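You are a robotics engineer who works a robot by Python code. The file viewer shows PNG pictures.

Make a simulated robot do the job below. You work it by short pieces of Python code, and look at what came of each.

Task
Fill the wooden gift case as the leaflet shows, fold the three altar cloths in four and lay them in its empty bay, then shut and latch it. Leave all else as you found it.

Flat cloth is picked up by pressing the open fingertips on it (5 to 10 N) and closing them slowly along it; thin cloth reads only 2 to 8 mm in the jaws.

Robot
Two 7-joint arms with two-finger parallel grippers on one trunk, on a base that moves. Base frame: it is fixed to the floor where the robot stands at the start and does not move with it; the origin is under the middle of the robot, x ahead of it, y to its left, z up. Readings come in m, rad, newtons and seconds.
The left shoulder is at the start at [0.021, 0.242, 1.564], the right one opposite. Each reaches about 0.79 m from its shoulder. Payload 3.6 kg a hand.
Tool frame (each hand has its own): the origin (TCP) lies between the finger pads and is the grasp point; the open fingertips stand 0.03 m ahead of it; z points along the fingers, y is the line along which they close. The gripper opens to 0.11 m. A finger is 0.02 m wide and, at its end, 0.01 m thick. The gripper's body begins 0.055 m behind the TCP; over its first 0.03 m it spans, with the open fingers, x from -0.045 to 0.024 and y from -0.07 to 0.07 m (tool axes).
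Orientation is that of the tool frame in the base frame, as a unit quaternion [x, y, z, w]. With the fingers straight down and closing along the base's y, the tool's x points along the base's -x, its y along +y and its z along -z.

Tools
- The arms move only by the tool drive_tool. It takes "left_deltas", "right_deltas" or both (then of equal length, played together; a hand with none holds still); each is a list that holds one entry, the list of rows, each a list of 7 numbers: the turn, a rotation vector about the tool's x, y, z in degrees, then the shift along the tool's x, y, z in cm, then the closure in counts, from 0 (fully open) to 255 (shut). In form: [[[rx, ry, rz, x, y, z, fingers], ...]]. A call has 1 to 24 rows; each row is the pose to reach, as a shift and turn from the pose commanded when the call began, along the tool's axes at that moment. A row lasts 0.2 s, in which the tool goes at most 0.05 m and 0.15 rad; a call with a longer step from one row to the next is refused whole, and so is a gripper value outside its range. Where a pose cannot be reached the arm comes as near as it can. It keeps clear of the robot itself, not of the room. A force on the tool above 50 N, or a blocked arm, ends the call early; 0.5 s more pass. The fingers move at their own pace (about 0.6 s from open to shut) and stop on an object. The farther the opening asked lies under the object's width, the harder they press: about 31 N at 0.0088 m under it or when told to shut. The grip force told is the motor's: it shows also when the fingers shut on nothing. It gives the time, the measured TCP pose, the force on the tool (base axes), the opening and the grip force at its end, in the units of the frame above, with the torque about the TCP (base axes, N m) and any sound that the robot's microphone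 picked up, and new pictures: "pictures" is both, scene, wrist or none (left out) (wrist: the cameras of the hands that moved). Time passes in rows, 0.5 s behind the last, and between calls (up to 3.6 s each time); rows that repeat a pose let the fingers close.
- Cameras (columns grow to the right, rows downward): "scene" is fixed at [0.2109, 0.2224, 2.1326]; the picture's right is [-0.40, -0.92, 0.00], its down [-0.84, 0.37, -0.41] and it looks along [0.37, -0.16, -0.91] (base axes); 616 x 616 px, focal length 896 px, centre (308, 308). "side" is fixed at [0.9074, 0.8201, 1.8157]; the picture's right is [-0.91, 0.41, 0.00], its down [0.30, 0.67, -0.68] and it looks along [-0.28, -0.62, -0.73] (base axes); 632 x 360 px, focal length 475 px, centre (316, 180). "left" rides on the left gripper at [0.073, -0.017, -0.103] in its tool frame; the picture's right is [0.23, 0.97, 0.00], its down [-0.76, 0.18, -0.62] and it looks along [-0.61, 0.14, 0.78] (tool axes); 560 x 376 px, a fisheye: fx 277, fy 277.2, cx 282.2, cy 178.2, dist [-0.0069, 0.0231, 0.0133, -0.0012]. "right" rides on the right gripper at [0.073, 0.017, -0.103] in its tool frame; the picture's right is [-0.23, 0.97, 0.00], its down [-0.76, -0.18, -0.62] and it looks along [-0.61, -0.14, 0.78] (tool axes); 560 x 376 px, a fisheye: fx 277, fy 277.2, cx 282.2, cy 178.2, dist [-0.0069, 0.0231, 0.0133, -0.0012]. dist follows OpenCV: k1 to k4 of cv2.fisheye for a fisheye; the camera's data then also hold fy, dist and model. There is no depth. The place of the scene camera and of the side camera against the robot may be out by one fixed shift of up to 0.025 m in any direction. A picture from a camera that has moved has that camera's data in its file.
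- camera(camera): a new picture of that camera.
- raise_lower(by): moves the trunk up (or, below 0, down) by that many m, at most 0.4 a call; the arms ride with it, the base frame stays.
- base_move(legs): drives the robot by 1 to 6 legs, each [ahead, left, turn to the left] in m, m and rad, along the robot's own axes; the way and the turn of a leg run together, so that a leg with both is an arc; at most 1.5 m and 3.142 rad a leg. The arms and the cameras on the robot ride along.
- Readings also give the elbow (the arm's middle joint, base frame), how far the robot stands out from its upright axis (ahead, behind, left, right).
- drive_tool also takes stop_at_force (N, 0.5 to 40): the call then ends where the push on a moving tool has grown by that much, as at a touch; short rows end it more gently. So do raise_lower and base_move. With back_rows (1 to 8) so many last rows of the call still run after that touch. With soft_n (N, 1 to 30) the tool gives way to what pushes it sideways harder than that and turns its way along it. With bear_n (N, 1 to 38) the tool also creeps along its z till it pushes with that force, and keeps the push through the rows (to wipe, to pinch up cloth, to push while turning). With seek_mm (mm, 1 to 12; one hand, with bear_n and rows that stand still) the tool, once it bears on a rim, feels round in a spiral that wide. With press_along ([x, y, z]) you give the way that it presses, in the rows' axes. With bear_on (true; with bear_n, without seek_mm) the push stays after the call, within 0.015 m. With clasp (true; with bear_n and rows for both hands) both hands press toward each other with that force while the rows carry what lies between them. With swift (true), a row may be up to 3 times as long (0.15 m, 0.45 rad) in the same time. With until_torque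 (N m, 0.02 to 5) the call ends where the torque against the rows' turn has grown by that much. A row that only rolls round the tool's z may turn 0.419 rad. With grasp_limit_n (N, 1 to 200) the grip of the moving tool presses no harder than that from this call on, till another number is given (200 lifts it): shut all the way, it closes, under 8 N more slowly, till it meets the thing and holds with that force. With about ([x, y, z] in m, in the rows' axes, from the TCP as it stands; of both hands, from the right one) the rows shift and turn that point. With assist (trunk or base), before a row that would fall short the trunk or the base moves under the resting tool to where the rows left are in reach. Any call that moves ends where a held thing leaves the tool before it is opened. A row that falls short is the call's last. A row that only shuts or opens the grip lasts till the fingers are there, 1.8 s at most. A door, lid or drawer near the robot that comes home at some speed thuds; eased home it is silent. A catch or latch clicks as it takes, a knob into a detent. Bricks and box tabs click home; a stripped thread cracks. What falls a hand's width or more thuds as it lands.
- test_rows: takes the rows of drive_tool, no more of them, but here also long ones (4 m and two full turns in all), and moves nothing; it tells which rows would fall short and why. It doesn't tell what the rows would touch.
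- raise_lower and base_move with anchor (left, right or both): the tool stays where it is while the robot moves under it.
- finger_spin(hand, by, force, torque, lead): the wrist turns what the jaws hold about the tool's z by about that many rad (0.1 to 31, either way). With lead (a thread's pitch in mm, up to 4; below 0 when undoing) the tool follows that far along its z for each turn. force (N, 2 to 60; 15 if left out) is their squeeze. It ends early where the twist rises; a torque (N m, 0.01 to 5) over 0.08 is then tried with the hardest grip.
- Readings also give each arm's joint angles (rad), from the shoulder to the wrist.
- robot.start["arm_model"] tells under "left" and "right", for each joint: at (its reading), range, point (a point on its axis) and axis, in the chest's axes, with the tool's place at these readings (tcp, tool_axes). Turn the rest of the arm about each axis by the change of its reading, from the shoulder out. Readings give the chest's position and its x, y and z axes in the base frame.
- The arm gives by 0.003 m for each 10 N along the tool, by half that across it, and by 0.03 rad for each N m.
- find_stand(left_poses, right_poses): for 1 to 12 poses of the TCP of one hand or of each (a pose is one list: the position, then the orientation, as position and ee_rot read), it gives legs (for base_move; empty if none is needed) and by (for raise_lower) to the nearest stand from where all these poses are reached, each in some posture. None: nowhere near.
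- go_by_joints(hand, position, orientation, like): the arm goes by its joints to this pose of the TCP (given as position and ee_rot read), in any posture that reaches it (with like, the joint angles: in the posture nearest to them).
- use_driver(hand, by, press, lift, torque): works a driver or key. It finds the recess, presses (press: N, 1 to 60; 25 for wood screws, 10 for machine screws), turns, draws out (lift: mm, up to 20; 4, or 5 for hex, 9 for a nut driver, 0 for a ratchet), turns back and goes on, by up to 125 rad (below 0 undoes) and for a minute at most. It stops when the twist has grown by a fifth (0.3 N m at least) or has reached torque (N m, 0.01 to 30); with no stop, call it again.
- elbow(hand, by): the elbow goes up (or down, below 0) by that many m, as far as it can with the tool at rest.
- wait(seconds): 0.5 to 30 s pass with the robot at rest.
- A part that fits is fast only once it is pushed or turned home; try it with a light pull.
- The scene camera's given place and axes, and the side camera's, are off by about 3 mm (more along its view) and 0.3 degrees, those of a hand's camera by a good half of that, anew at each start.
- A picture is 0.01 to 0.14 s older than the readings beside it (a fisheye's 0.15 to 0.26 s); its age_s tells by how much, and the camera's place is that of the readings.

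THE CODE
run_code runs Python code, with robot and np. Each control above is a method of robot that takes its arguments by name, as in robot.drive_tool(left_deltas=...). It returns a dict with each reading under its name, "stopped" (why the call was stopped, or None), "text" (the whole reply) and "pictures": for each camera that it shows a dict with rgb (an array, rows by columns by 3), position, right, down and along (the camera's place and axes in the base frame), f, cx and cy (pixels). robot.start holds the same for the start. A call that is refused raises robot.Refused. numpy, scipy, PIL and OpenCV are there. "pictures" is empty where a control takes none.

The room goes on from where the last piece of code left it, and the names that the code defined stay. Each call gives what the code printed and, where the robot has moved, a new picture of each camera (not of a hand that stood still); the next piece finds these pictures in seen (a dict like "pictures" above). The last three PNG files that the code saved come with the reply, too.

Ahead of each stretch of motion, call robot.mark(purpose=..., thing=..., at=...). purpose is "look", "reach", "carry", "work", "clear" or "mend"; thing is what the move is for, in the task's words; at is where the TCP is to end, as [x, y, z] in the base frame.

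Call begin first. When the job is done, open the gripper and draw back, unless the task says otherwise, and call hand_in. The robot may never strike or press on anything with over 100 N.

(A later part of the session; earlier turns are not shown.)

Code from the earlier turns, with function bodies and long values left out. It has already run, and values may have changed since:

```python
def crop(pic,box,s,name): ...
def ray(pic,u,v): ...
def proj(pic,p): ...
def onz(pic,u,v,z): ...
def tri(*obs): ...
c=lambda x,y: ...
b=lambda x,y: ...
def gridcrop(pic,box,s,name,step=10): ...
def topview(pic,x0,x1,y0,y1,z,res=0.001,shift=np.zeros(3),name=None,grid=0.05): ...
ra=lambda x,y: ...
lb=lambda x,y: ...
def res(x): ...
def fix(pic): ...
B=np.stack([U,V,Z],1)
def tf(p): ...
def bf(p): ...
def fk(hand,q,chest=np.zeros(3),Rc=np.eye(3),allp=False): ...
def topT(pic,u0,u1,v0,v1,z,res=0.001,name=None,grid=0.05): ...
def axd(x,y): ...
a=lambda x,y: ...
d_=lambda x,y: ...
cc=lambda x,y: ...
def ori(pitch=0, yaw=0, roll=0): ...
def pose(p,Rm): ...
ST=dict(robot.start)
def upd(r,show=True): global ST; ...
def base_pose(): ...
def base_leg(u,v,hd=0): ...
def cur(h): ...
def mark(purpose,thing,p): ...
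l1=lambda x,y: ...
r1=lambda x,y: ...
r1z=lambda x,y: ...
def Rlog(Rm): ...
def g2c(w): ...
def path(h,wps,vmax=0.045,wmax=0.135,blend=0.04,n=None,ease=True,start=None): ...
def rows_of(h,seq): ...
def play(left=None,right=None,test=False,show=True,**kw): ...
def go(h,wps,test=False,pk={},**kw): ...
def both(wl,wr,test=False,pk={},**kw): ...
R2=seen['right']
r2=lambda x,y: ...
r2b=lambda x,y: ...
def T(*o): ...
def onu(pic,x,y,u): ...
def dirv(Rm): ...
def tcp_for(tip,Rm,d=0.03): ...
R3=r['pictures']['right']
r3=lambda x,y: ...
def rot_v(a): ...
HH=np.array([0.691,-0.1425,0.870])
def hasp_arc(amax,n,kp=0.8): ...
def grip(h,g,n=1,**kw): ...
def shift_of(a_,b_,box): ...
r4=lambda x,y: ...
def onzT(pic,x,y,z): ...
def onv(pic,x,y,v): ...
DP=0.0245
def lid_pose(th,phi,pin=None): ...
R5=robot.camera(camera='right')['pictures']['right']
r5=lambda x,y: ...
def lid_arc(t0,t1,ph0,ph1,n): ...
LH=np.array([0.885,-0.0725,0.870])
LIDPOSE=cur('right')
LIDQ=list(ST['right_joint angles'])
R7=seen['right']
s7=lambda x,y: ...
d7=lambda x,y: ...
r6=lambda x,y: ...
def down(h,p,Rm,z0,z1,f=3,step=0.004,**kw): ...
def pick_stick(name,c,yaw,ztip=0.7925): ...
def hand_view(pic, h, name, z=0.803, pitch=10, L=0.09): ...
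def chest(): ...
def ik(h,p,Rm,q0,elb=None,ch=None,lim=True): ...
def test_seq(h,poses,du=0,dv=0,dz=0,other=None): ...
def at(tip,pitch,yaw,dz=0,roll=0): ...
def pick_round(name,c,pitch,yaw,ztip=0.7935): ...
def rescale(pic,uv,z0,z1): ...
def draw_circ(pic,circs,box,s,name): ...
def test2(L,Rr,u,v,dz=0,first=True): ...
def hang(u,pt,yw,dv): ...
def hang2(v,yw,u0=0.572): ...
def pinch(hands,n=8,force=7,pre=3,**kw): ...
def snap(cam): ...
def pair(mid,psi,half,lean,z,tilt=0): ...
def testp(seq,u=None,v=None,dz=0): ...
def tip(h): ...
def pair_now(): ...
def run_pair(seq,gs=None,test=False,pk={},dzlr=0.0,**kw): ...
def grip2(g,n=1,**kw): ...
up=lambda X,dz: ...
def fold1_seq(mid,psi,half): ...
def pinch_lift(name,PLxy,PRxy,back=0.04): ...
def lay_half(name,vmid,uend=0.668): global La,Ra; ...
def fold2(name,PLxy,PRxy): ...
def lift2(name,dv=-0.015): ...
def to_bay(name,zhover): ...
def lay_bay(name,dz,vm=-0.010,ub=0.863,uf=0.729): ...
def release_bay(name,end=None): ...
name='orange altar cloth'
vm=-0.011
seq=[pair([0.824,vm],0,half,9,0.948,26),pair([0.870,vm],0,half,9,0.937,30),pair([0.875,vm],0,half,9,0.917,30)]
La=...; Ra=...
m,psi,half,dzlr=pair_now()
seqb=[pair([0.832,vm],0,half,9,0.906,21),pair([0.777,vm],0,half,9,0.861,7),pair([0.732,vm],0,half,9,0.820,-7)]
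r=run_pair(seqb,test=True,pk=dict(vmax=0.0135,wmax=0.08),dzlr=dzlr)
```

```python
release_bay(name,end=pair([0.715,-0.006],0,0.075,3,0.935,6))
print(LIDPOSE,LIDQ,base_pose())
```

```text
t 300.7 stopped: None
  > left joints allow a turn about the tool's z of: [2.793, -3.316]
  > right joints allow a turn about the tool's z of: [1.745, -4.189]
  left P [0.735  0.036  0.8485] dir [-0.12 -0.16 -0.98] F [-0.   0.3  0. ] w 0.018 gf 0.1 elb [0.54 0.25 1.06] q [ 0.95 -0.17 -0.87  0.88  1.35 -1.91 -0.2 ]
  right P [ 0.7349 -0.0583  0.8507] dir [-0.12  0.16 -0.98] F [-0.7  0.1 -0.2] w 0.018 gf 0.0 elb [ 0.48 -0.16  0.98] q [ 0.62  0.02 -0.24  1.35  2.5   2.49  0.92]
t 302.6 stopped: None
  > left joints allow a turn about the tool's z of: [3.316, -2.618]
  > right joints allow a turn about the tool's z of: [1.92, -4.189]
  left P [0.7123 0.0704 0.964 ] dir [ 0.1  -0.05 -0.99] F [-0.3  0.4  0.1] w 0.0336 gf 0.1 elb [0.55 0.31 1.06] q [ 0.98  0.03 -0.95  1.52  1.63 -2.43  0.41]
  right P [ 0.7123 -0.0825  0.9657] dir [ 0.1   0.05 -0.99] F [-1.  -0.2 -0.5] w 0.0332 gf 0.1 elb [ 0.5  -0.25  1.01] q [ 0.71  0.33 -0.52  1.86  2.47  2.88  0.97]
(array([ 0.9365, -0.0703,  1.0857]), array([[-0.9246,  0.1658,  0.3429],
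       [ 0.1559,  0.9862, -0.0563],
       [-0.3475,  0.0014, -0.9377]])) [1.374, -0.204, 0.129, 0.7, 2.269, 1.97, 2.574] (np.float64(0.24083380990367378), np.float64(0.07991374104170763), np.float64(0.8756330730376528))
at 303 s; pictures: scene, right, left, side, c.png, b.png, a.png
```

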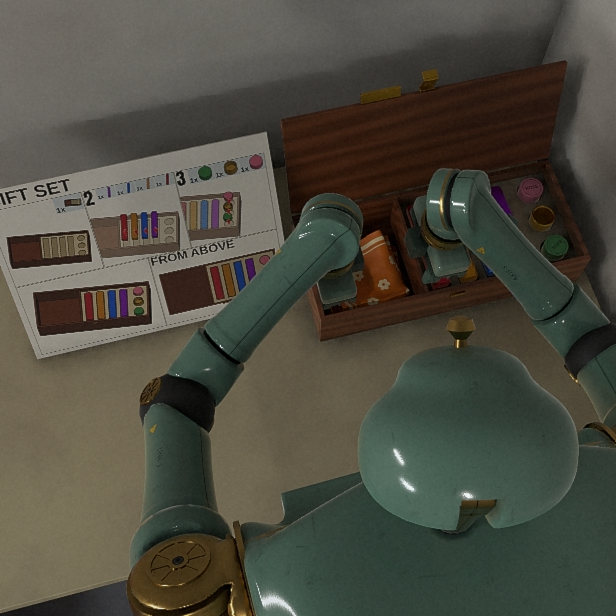

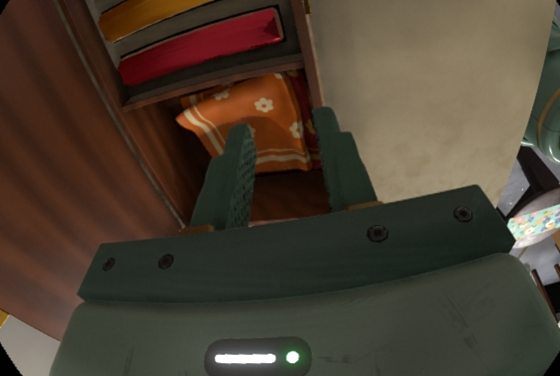

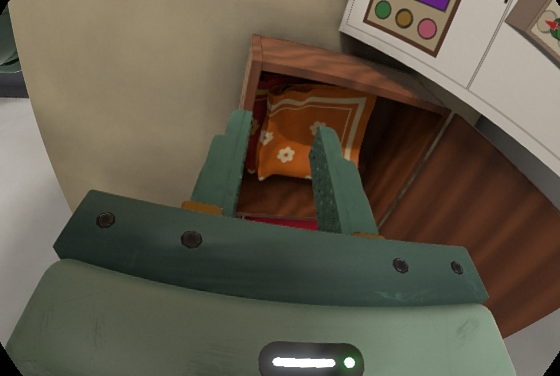

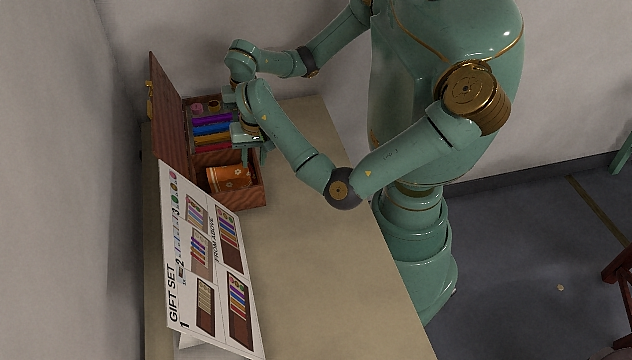

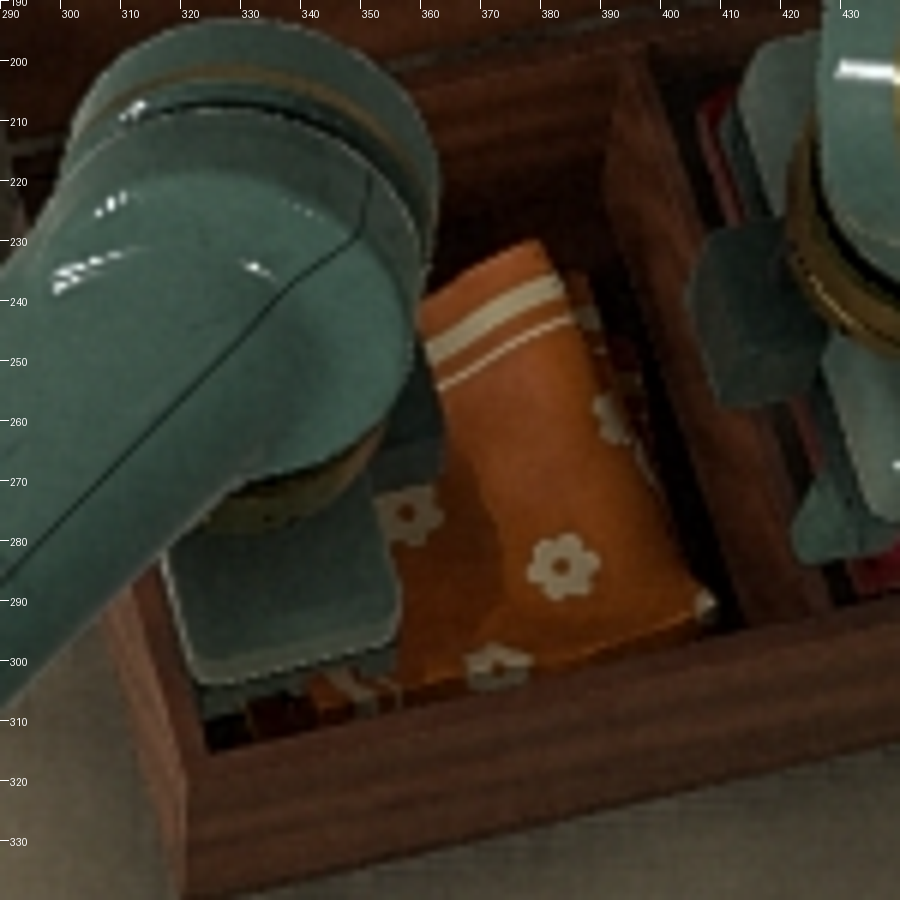

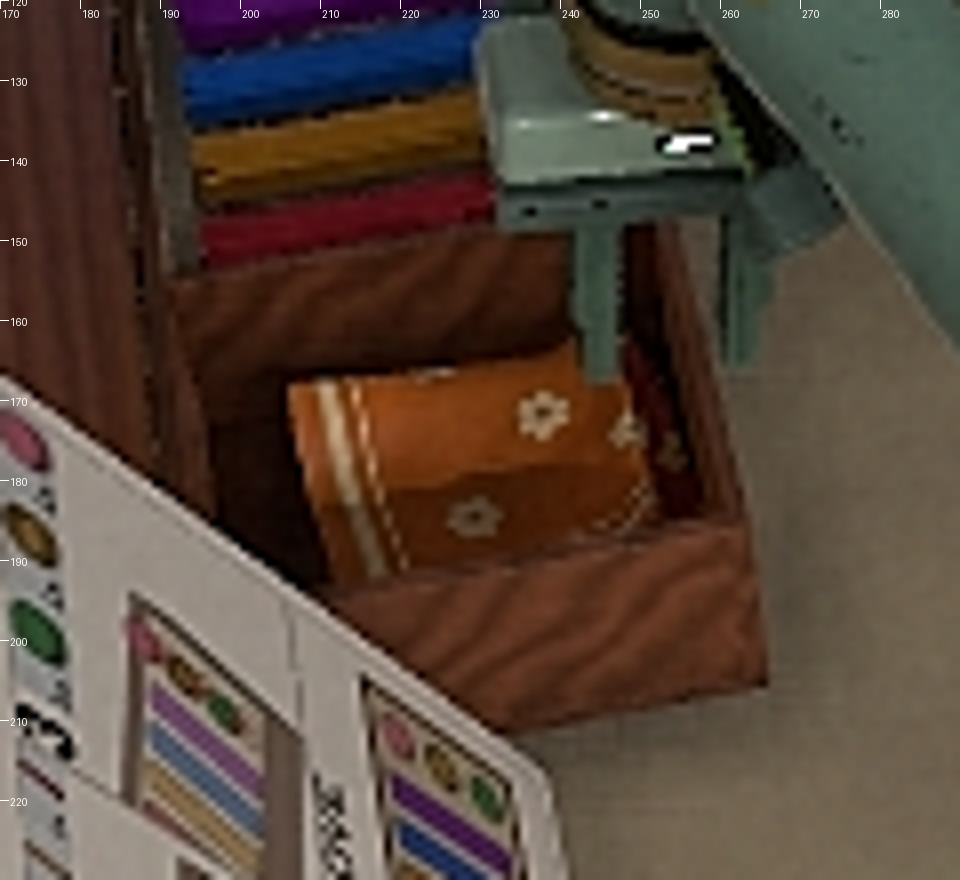

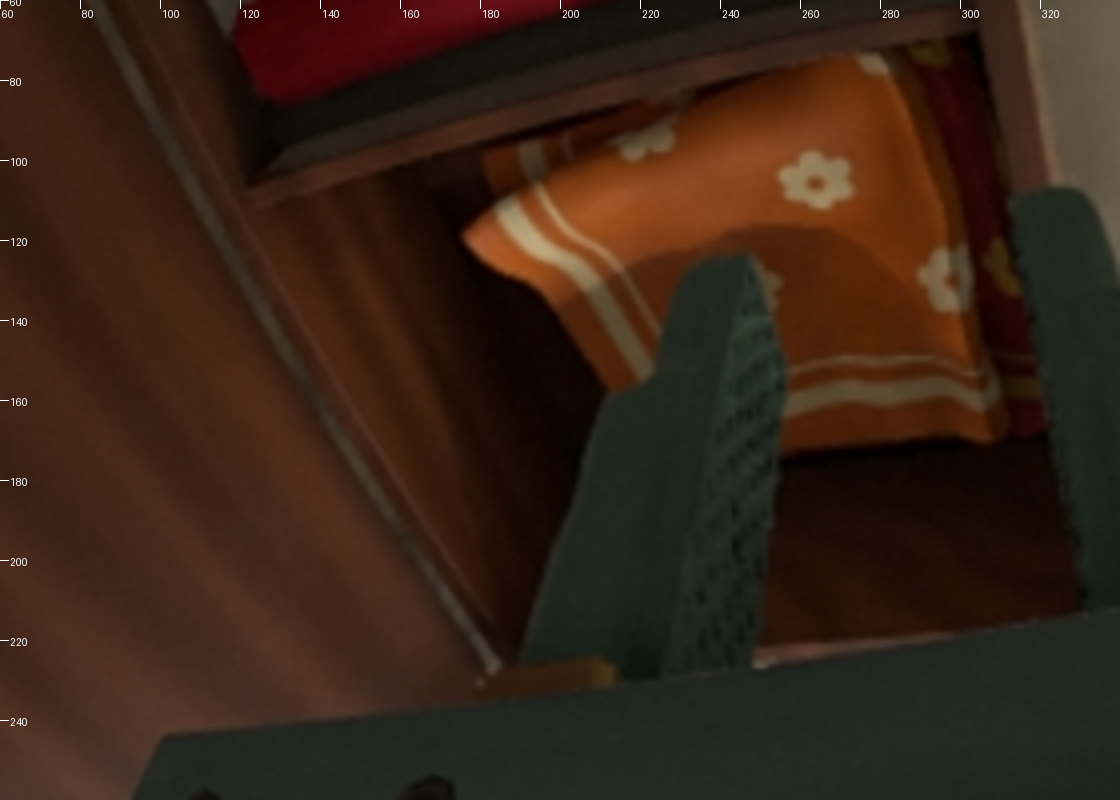

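```python
Ra=snap('right');La=snap('left');Dn=snap('side');Sn=snap('scene')
print('rear R corner',T((Ra,176,118),(Sn,379,230),(Dn,206.5,168)))
print('flower R',T((Ra,264,105),(La,286,155)),T((Ra,264,105),(Sn,383.5,284.5),(Dn,238,172)))
print('front R',T((La,260,180),(Sn,409,291)))
print(DP,LH,HH)
P,RL=LIDPOSE
print(B.T@RL[:,2], B.T@ori(20)[:,2])
gridcrop(R7,(130,0,430,230),4,'a.png',20)
gridcrop(R5,(130,0,430,230),4,'b.png',20)
gridcrop(Sn,(340,50,460,130),9,'c.png',10)
```

```text
rear R corner (array([ 0.8417, -0.0533,  0.8286]), [0.0057, 0.003, 0.0058])
flower R (array([ 0.7568, -0.0396,  0.8066]), [0.0001, 0.0001]) (array([ 0.7551, -0.0367,  0.8047]), [0.0029, 0.0026, 0.0041])
front R (array([ 0.7297, -0.0681,  0.8224]), [0.0013, 0.0013])
0.0245 [ 0.885  -0.0725  0.87  ] [ 0.691  -0.1425  0.87  ]
[ 0.3475  0.0009 -0.9377] [ 0.342   0.     -0.9397]
at 303 s; pictures: a.png, b.png, c.png
```

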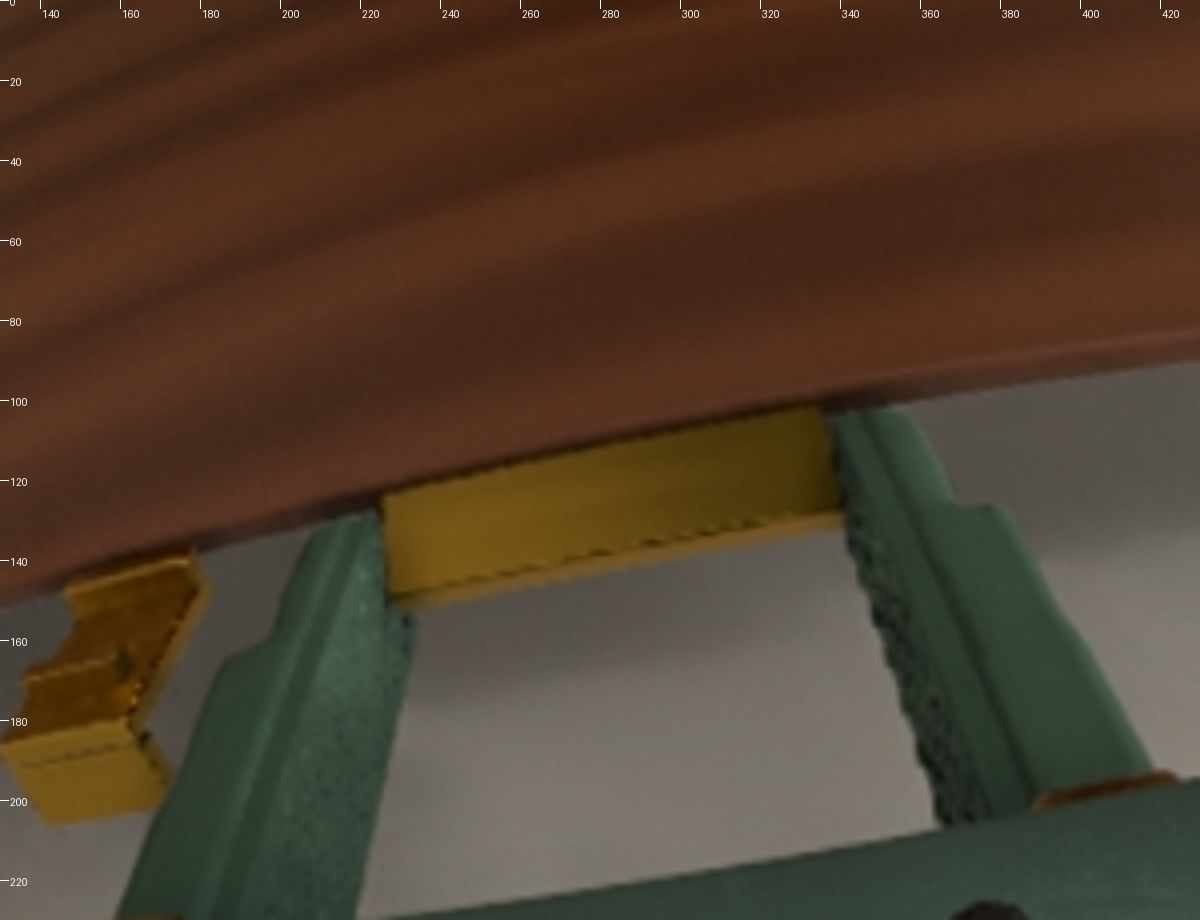

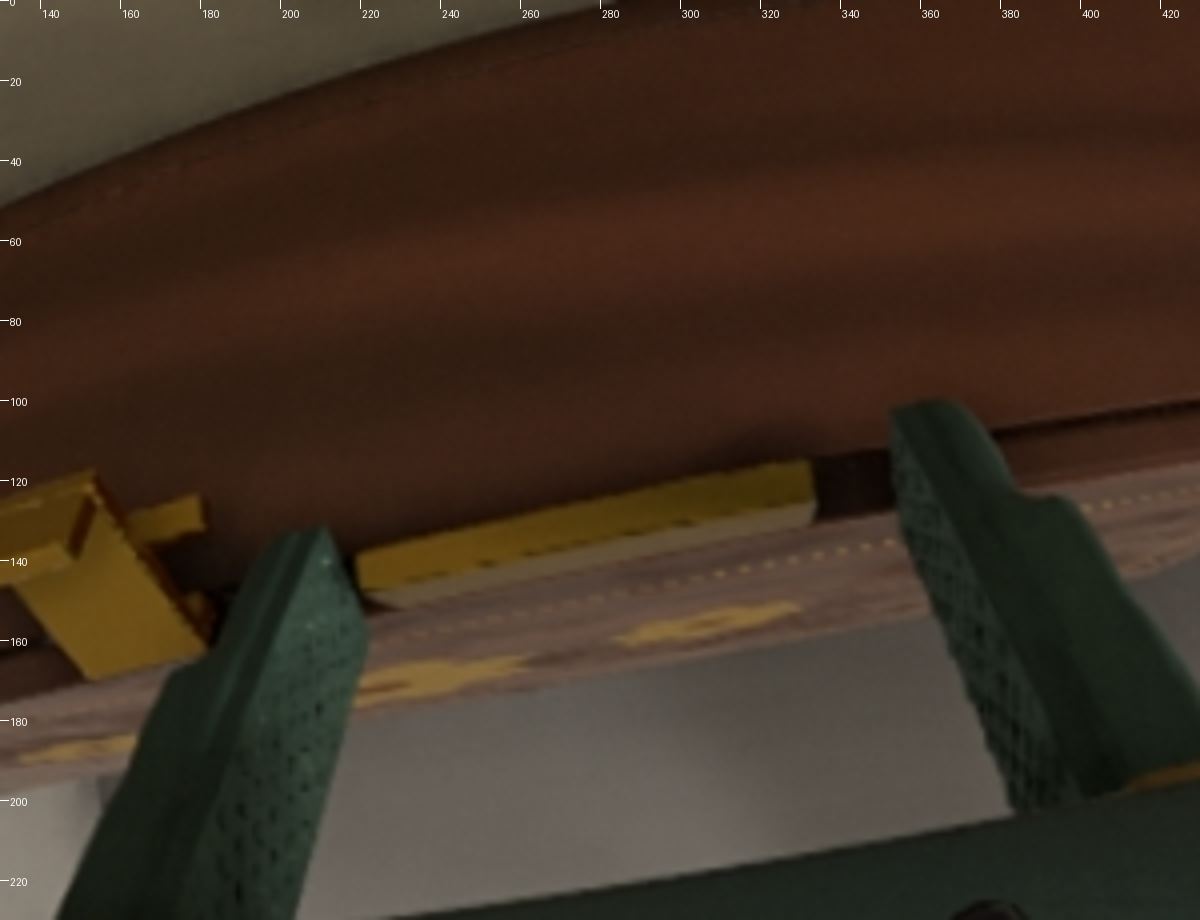

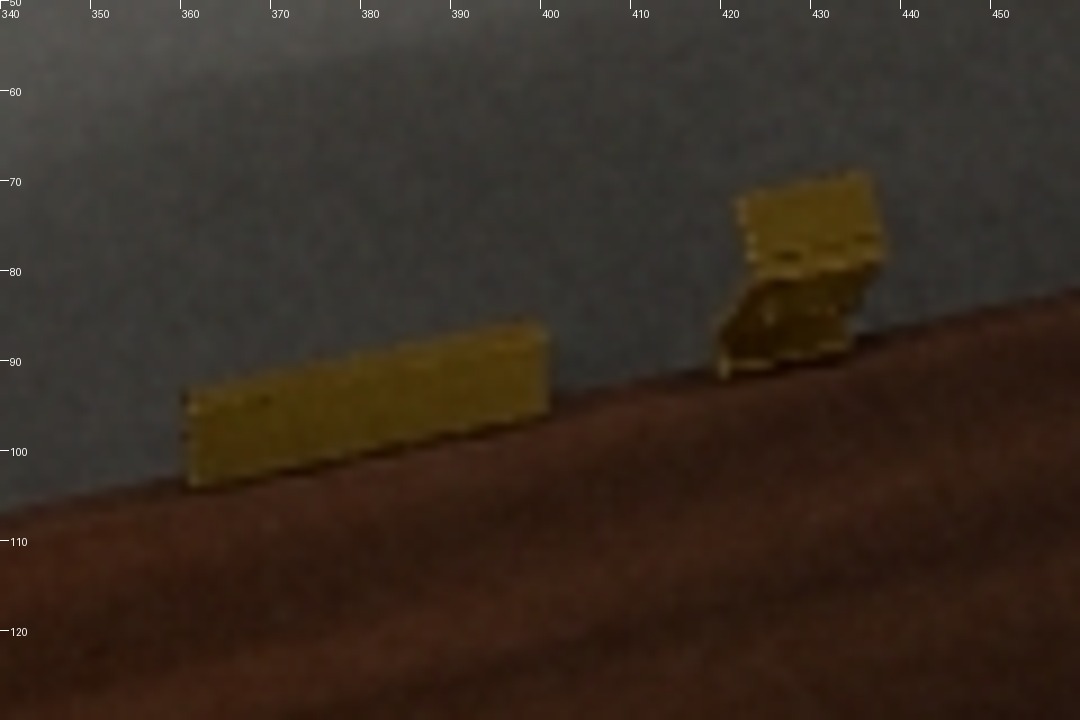

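```python
P,RL=LIDPOSE
pre=P-0.030*dirv(RL)
wl=[((0.66,0.20,0.985),ori(5,-80),None),((0.56,0.40,0.98),ori(10,-55),None)]
wr=[((0.79,-0.08,1.085),ori(12,45),g2c(0.055)),((0.885,-0.071,1.130),ori(19,5),g2c(0.074)),(pre,RL,None)]
r=both(wl,wr,test=True,pk=dict(vmax=0.035))
if 'every row' in r['text']:
    mark('reach','lid of the gift case',P)
    both(wl,wr,pk=dict(vmax=0.035))
    Ra=snap('right');gridcrop(Ra,(130,0,430,230),4,'a.png',20)
    Sn=snap('scene');gridcrop(Sn,(280,150,600,350),4,'b.png',20)
```

```text
every row is in reach
t 306.6 stopped: None
  > left joints allow a turn about the tool's z of: [3.84, -2.618]
  > right joints allow a turn about the tool's z of: [0.524, -5.76]
  left P [0.5589 0.3993 0.9802] dir [ 0.1  -0.14 -0.99] F [-0.1  0.1  0.1] w 0.0336 gf 0.2 elb [0.33 0.62 1.16] q [ 0.22  1.33 -0.31  2.39  1.82 -1.74  0.42]
  right P [ 0.9262 -0.0713  1.1153] dir [ 0.35  0.   -0.94] F [-0.6 -0.  -0.6] w 0.074 gf 0.1 elb [ 0.6  -0.11  1.17] q [ 1.34 -0.13 -0.05  0.88  2.31  2.21  2.5 ]
at 307 s; pictures: scene, right, left, side, a.png, b.png
```

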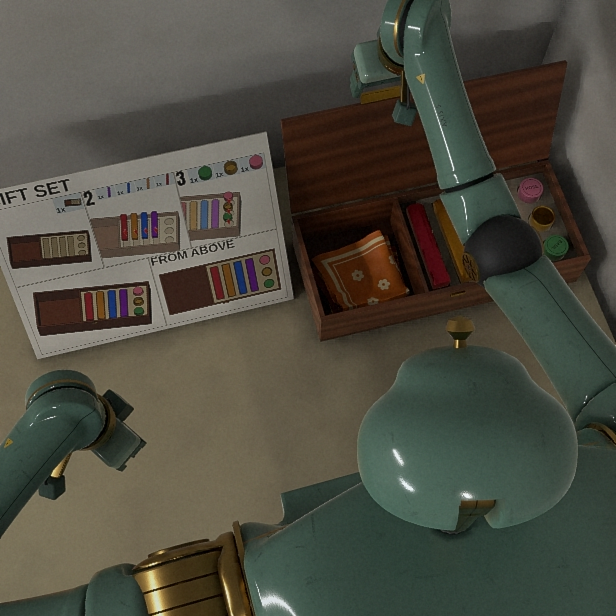

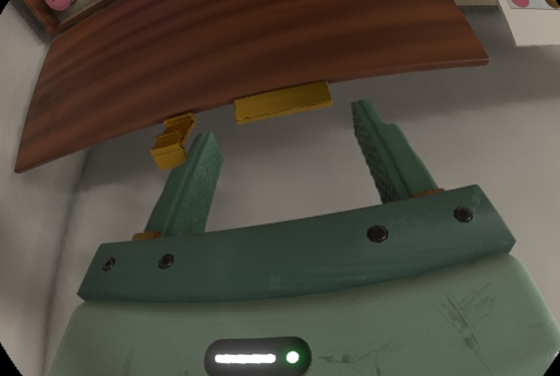

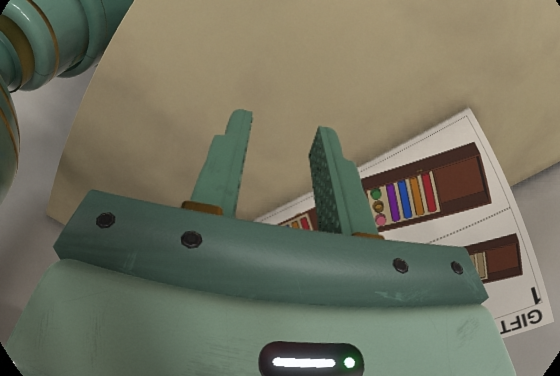

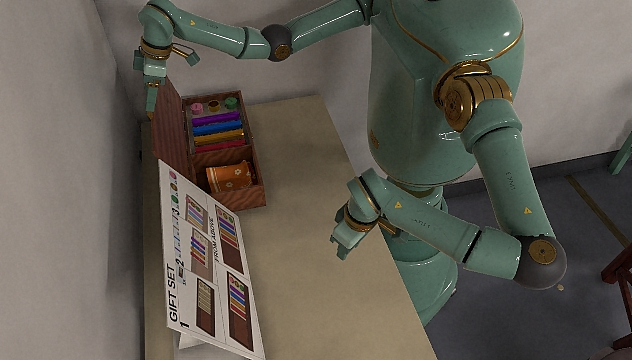

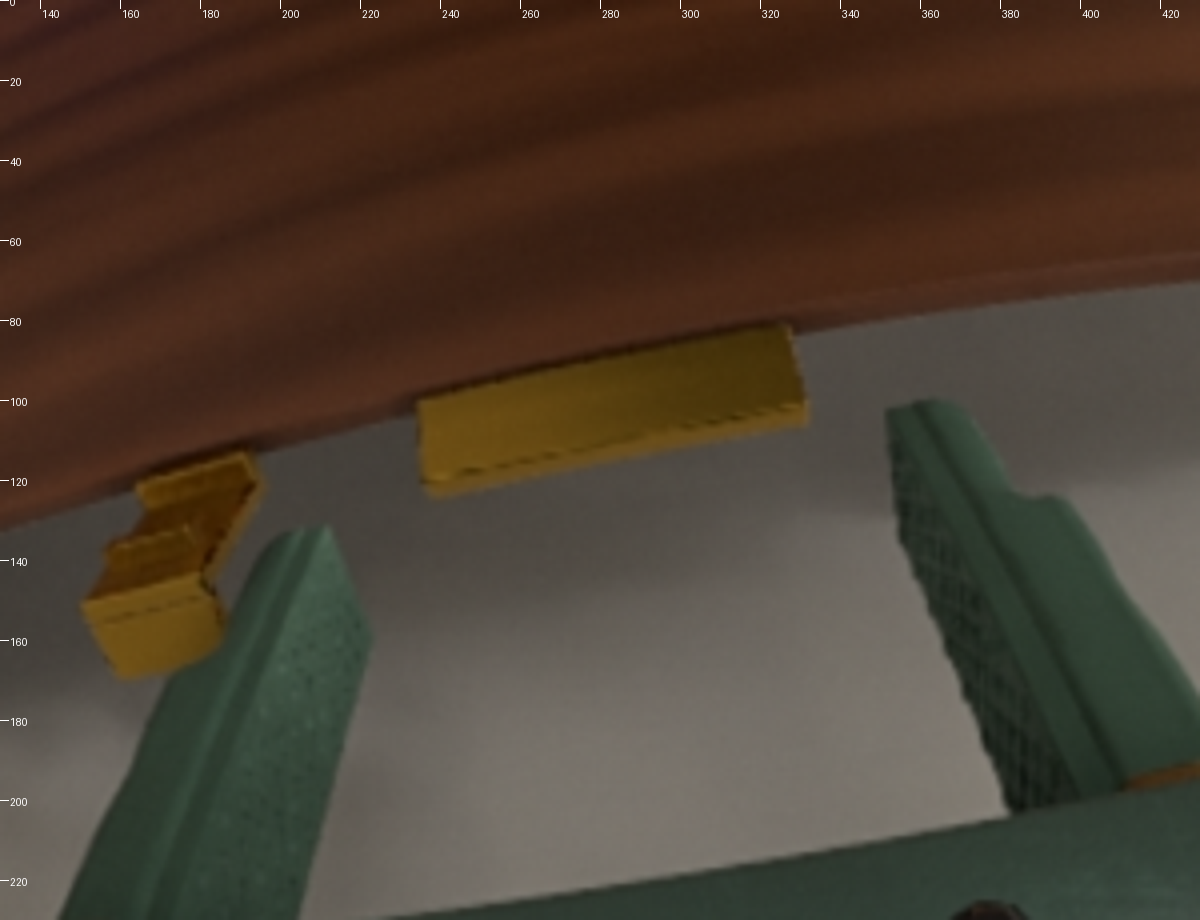

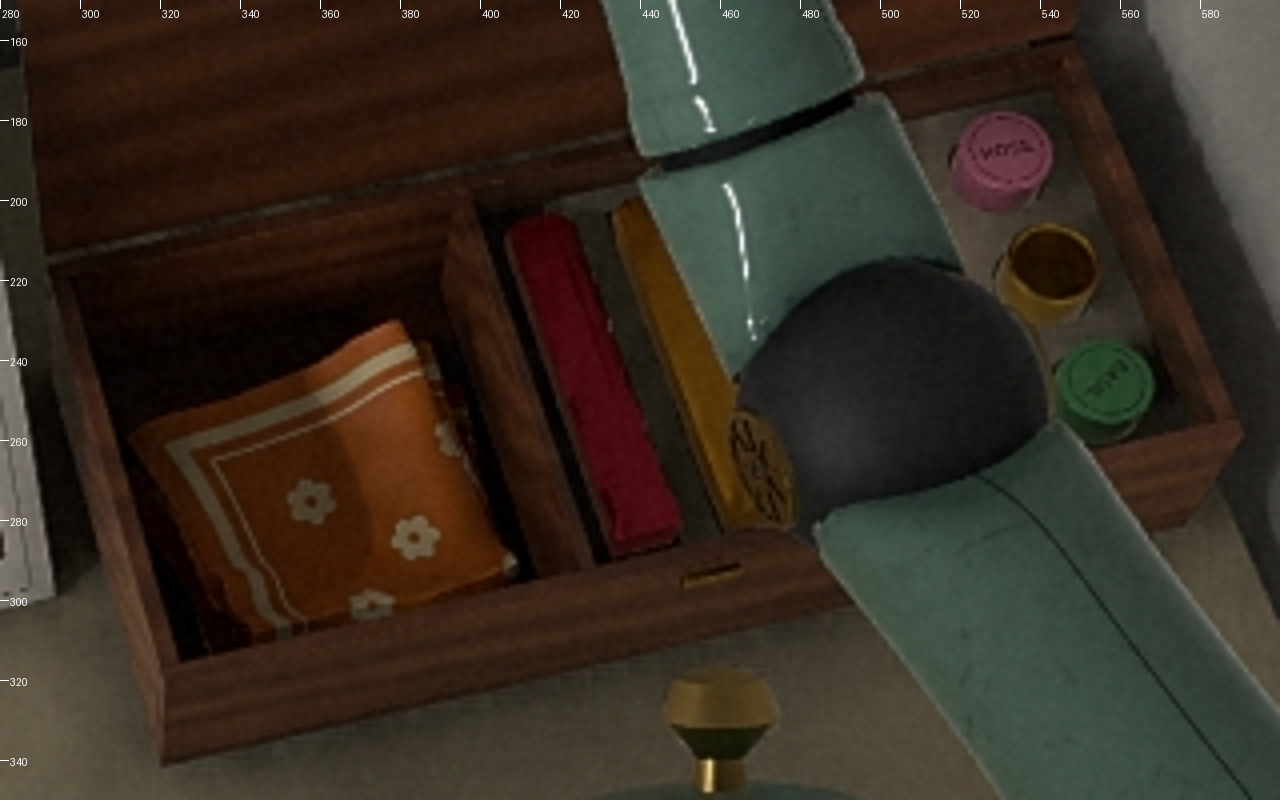

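```python
for a_,b_ in [((225,124),(234,100)),((335,101),(327,81)),((227,148),(235,120)),((341,127),(332,100))]:
    print(T((R7,*a_),(Ra,*b_)))
print(tf(R7['position']),tf(Ra['position']))
pin=P+DP*dirv(RL);print(pin,np.degrees(np.arctan2(pin[2]-LH[2],LH[0]-pin[0])),np.hypot(pin[2]-LH[2],LH[0]-pin[0]))
# closing arc, from the grasp
def lid_path(pin,angs,pits):
    a0=np.degrees(np.arctan2(pin[2]-LH[2],LH[0]-pin[0]));out=[]
    for a,ph in zip(angs,pits):
        q=LH+rot_v(a-a0)@(pin-LH);q[1]=pin[1];Rm=ori(ph);out.append((q-DP*dirv(Rm),Rm,255))
    return out
A=np.array([107,100,90,75,60,45,30,20,10,5,2,0]);ph=np.interp(A,[0,45,90,107],[47,36,24,20])
lp=lid_path(pin,A,ph)
for x in lp:print(x[0].round(4),(x[0]+DP*dirv(x[1])).round(4))
print(test_seq('right',[(P,RL)]+[(x[0],x[1]) for x in lp]))
```

```text
(array([ 0.9367, -0.1004,  1.0504]), [0.0002, 0.0002])
(array([ 0.938 , -0.0396,  1.0496]), [0.0003, 0.0003])
(array([ 0.9442, -0.1018,  1.0613]), [0.0003, 0.0003])
(array([ 0.9349, -0.0406,  1.0708]), [0.0001, 0.0001])
[ 0.8337 -0.054   1.1559] [ 0.8232 -0.0552  1.1856]
[ 0.945  -0.0702  1.0627] 107.30302391673811 0.20186229270981643
[ 0.9356 -0.0702  1.0861] [ 0.944  -0.0702  1.063 ]
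[ 0.911  -0.0702  1.0916] [ 0.9201 -0.0702  1.0688]
[ 0.875  -0.0702  1.0942] [ 0.885  -0.0702  1.0719]
[ 0.8213 -0.0702  1.0866] [ 0.8328 -0.0702  1.065 ]
[ 0.7711 -0.0702  1.0656] [ 0.7841 -0.0702  1.0448]
[ 0.7279 -0.0702  1.0326] [ 0.7423 -0.0702  1.0127]
[ 0.6945 -0.0702  0.9898] [ 0.7102 -0.0702  0.9709]
[ 0.6789 -0.0702  0.9572] [ 0.6953 -0.0702  0.939 ]
[ 0.669  -0.0702  0.9225] [ 0.6862 -0.0702  0.9051]
[ 0.6663 -0.0702  0.9047] [ 0.6839 -0.0702  0.8876]
[ 0.6655 -0.0702  0.8939] [ 0.6833 -0.0702  0.877 ]
[ 0.6652 -0.0702  0.8867] [ 0.6831 -0.0702  0.87  ]
every row is in reach
at 307 s; pictures: scene, side
```

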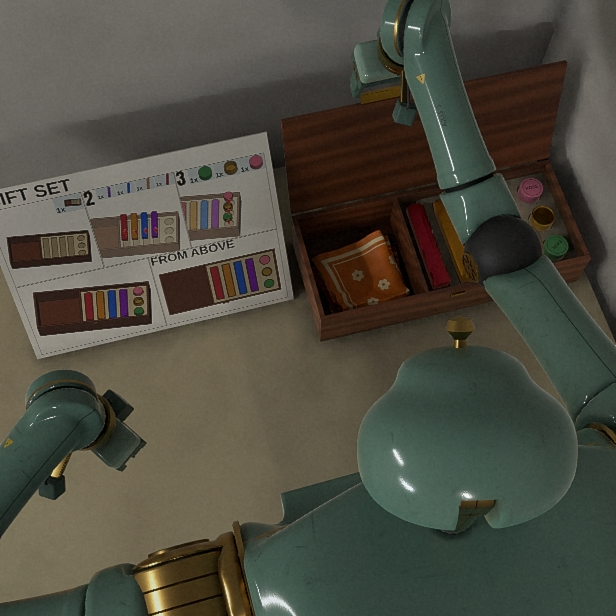

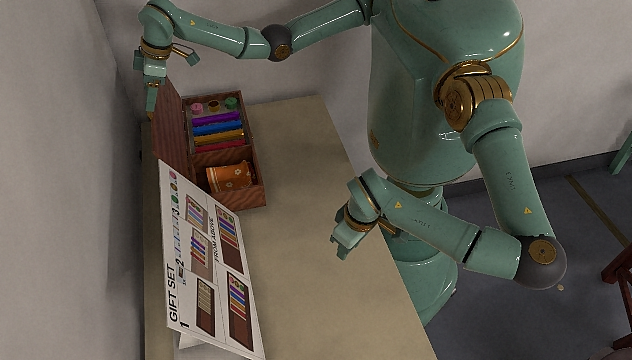

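```python
go('right',[(P+[0,-0.0003,0],RL,g2c(0.072))],pk=dict(vmax=0.02),show=False)
grip('right',255,2,grasp_limit_n=22)
Ra=snap('right');gridcrop(Ra,(130,0,430,230),4,'a.png',20)
if 0.055<ST['right_grip_width']<0.064:
    p0,R0_=cur('right');pin=p0+DP*dirv(R0_)
    a0=np.degrees(np.arctan2(pin[2]-LH[2],LH[0]-pin[0]))
    w=np.r_[0.35,0.7,np.ones(8)];A=a0+(55-a0)*np.cumsum(w)/w.sum()
    w=np.r_[0.35,0.7,np.ones(15),0.8,0.55,0.3];A=a0+(9-a0)*np.cumsum(w)/w.sum()
    ph=np.interp(A,[0,45,90,107],[49,38,24,20.3])
    lp=lid_path(pin,A,ph)
    mark('work','lid of the gift case',[0.665,-0.0705,0.889])
    play(right=lp,soft_n=4)
    p0,R0_=cur('right');pin=p0+DP*dirv(R0_)
    print(pin,np.degrees(np.arctan2(pin[2]-LH[2],LH[0]-pin[0])),np.hypot(pin[2]-LH[2],LH[0]-pin[0]))
    Rb=snap('right');gridcrop(Rb,(100,0,430,230),4,'b.png',20)
```

```text
t 309.1 stopped: None
  > right joints allow a turn about the tool's z of: [0.524, -5.76]
  left P [0.5593 0.3997 0.9798] dir [ 0.1  -0.14 -0.99] F [-0.2  0.1  0. ] w 0.0336 gf 0.1 elb [0.33 0.62 1.16] q [ 0.22  1.33 -0.31  2.39  1.82 -1.74  0.42]
  right P [ 0.9367 -0.0703  1.0857] dir [ 0.35  0.01 -0.94] F [-1.3  1.2  0.5] w 0.06 gf 18.9 elb [ 0.6  -0.11  1.16] q [ 1.33 -0.16  0.02  0.79  2.33  2.05  2.57]
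t 313.6 stopped: None
  > right joints allow a turn about the tool's z of: [0.0, -6.283]
  left P [0.559  0.3994 0.9798] dir [ 0.1  -0.14 -0.99] F [0.2 0.  0.2] w 0.0336 gf 0.1 elb [0.33 0.62 1.16] q [ 0.22  1.32 -0.31  2.39  1.82 -1.74  0.42]
  right P [ 0.6708 -0.0701  0.9165] dir [ 0.73 -0.01 -0.69] F [-2.3  0.  -2.9] w 0.0596 gf 18.3 elb [ 0.28 -0.13  0.93] q [-0.07 -0.07 -0.29  2.23  2.38  1.54  2.9 ]
[ 0.6885 -0.0702  0.8996] 8.578948237138787 0.19867648220525458
at 314 s; pictures: scene, right, side, a.png, b.png
```

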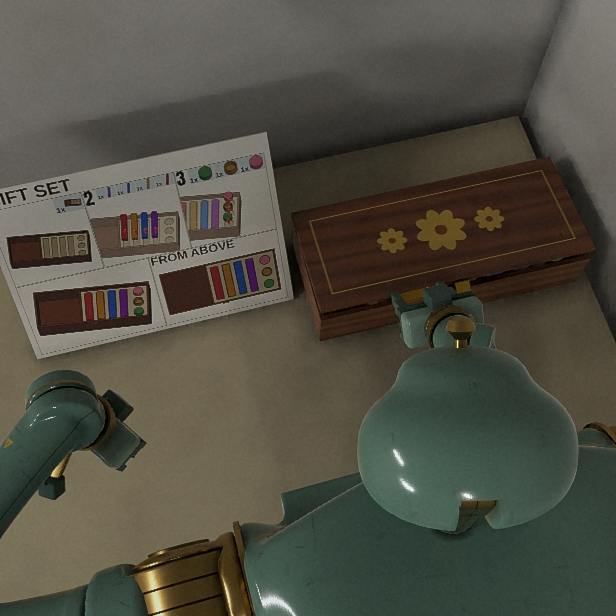

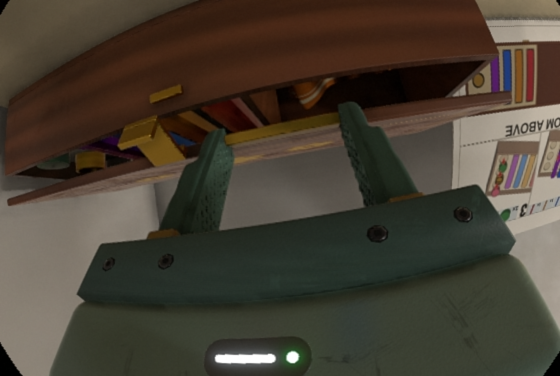

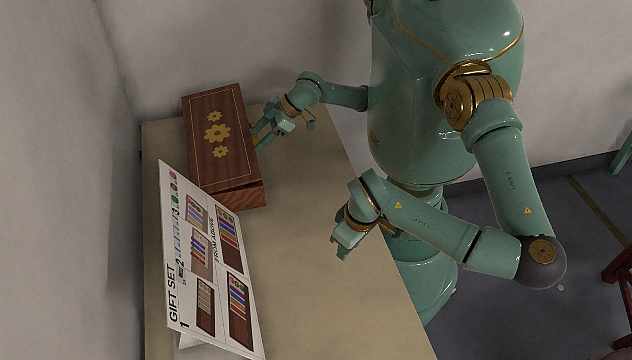

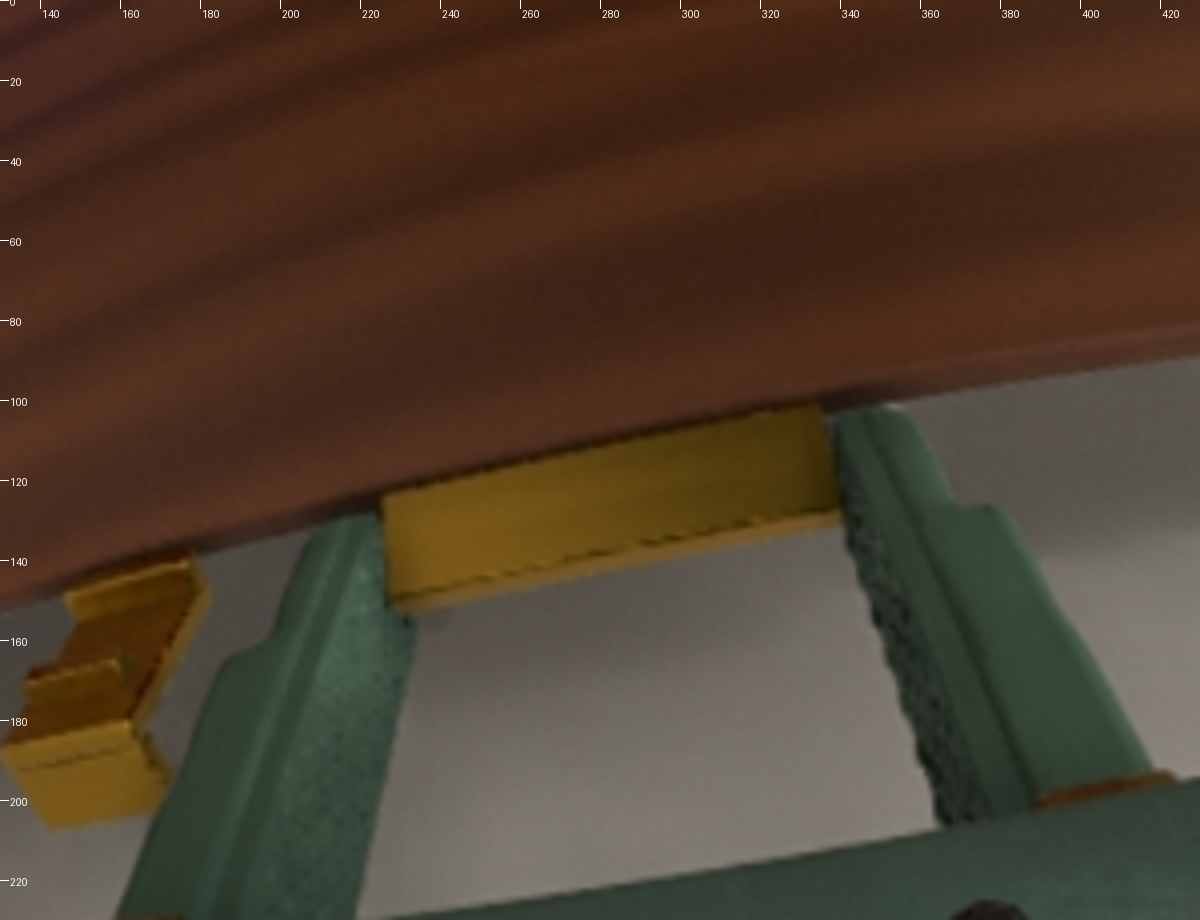

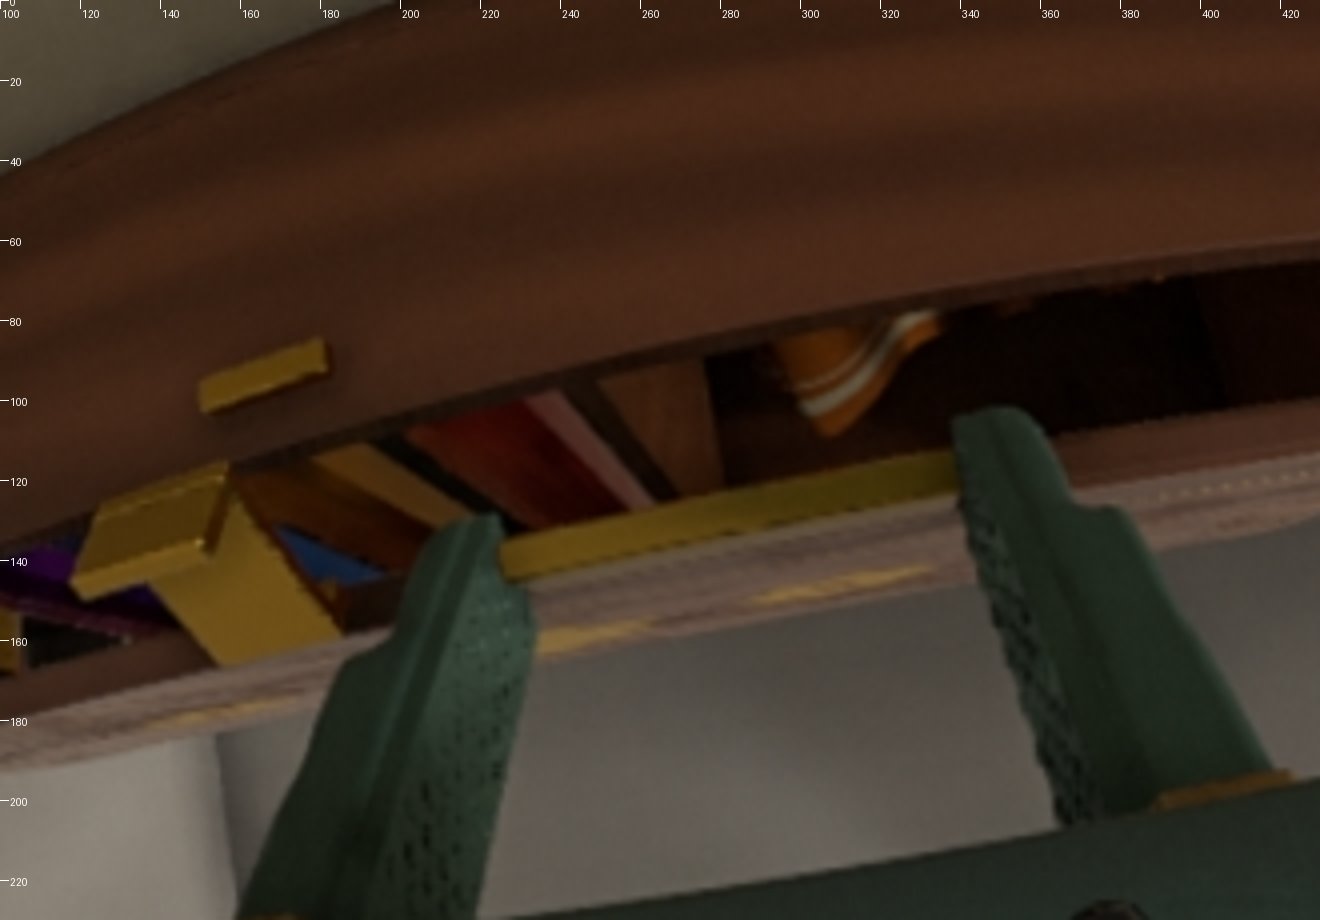

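```python
p0,R0_=cur('right')
sq=[(p0+np.array([-0.0035*min(1,x/0.024),0,-x]),R0_,255) for x in np.r_[0.004,0.009,0.014,0.019,0.023,0.026,0.028,0.030,0.0315,0.033,0.0345]]
r=play(right=sq,test=True)
if 'every row' in r['text']:
    play(right=sq,stop_at_force=4.5)
    p0,R0_=cur('right');pin=p0+DP*dirv(R0_);print(pin)
    Rb=snap('right');gridcrop(Rb,(100,0,430,230),4,'b.png',20)
    gridcrop(R2,(100,0,430,230),4,'a.png',20);gridcrop(R3,(100,0,430,230),4,'c.png',20)
```

```text
every row is in reach
t 315.6 stopped: stopped in row 7 (right hand): the force on the tool changed by as much as was asked; the commanded pose now lies on the row's line, as far along as the tool got
  > right joints allow a turn about the tool's z of: [0.0, -6.283]
  > heard: thud
  > stopped in row 7 (right hand): the force on the tool changed by as much as was asked; the commanded pose now lies on the row's line, as far along as the tool got
  left P [0.5591 0.3997 0.9797] dir [ 0.1  -0.14 -0.99] F [-0.2  0.1  0.1] w 0.0336 gf 0.1 elb [0.33 0.62 1.16] q [ 0.22  1.33 -0.31  2.39  1.82 -1.74  0.42]
  right P [ 0.6687 -0.0702  0.8926] dir [ 0.73 -0.01 -0.69] F [ 1.4  2.6 -2.7] w 0.06 gf 18.9 elb [ 0.26 -0.14  0.93] q [-0.11 -0.05 -0.29  2.18  2.43  1.42  2.97]
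[ 0.6865 -0.0704  0.8758]
at 316 s; pictures: scene, right, side, b.png, a.png, c.png
```

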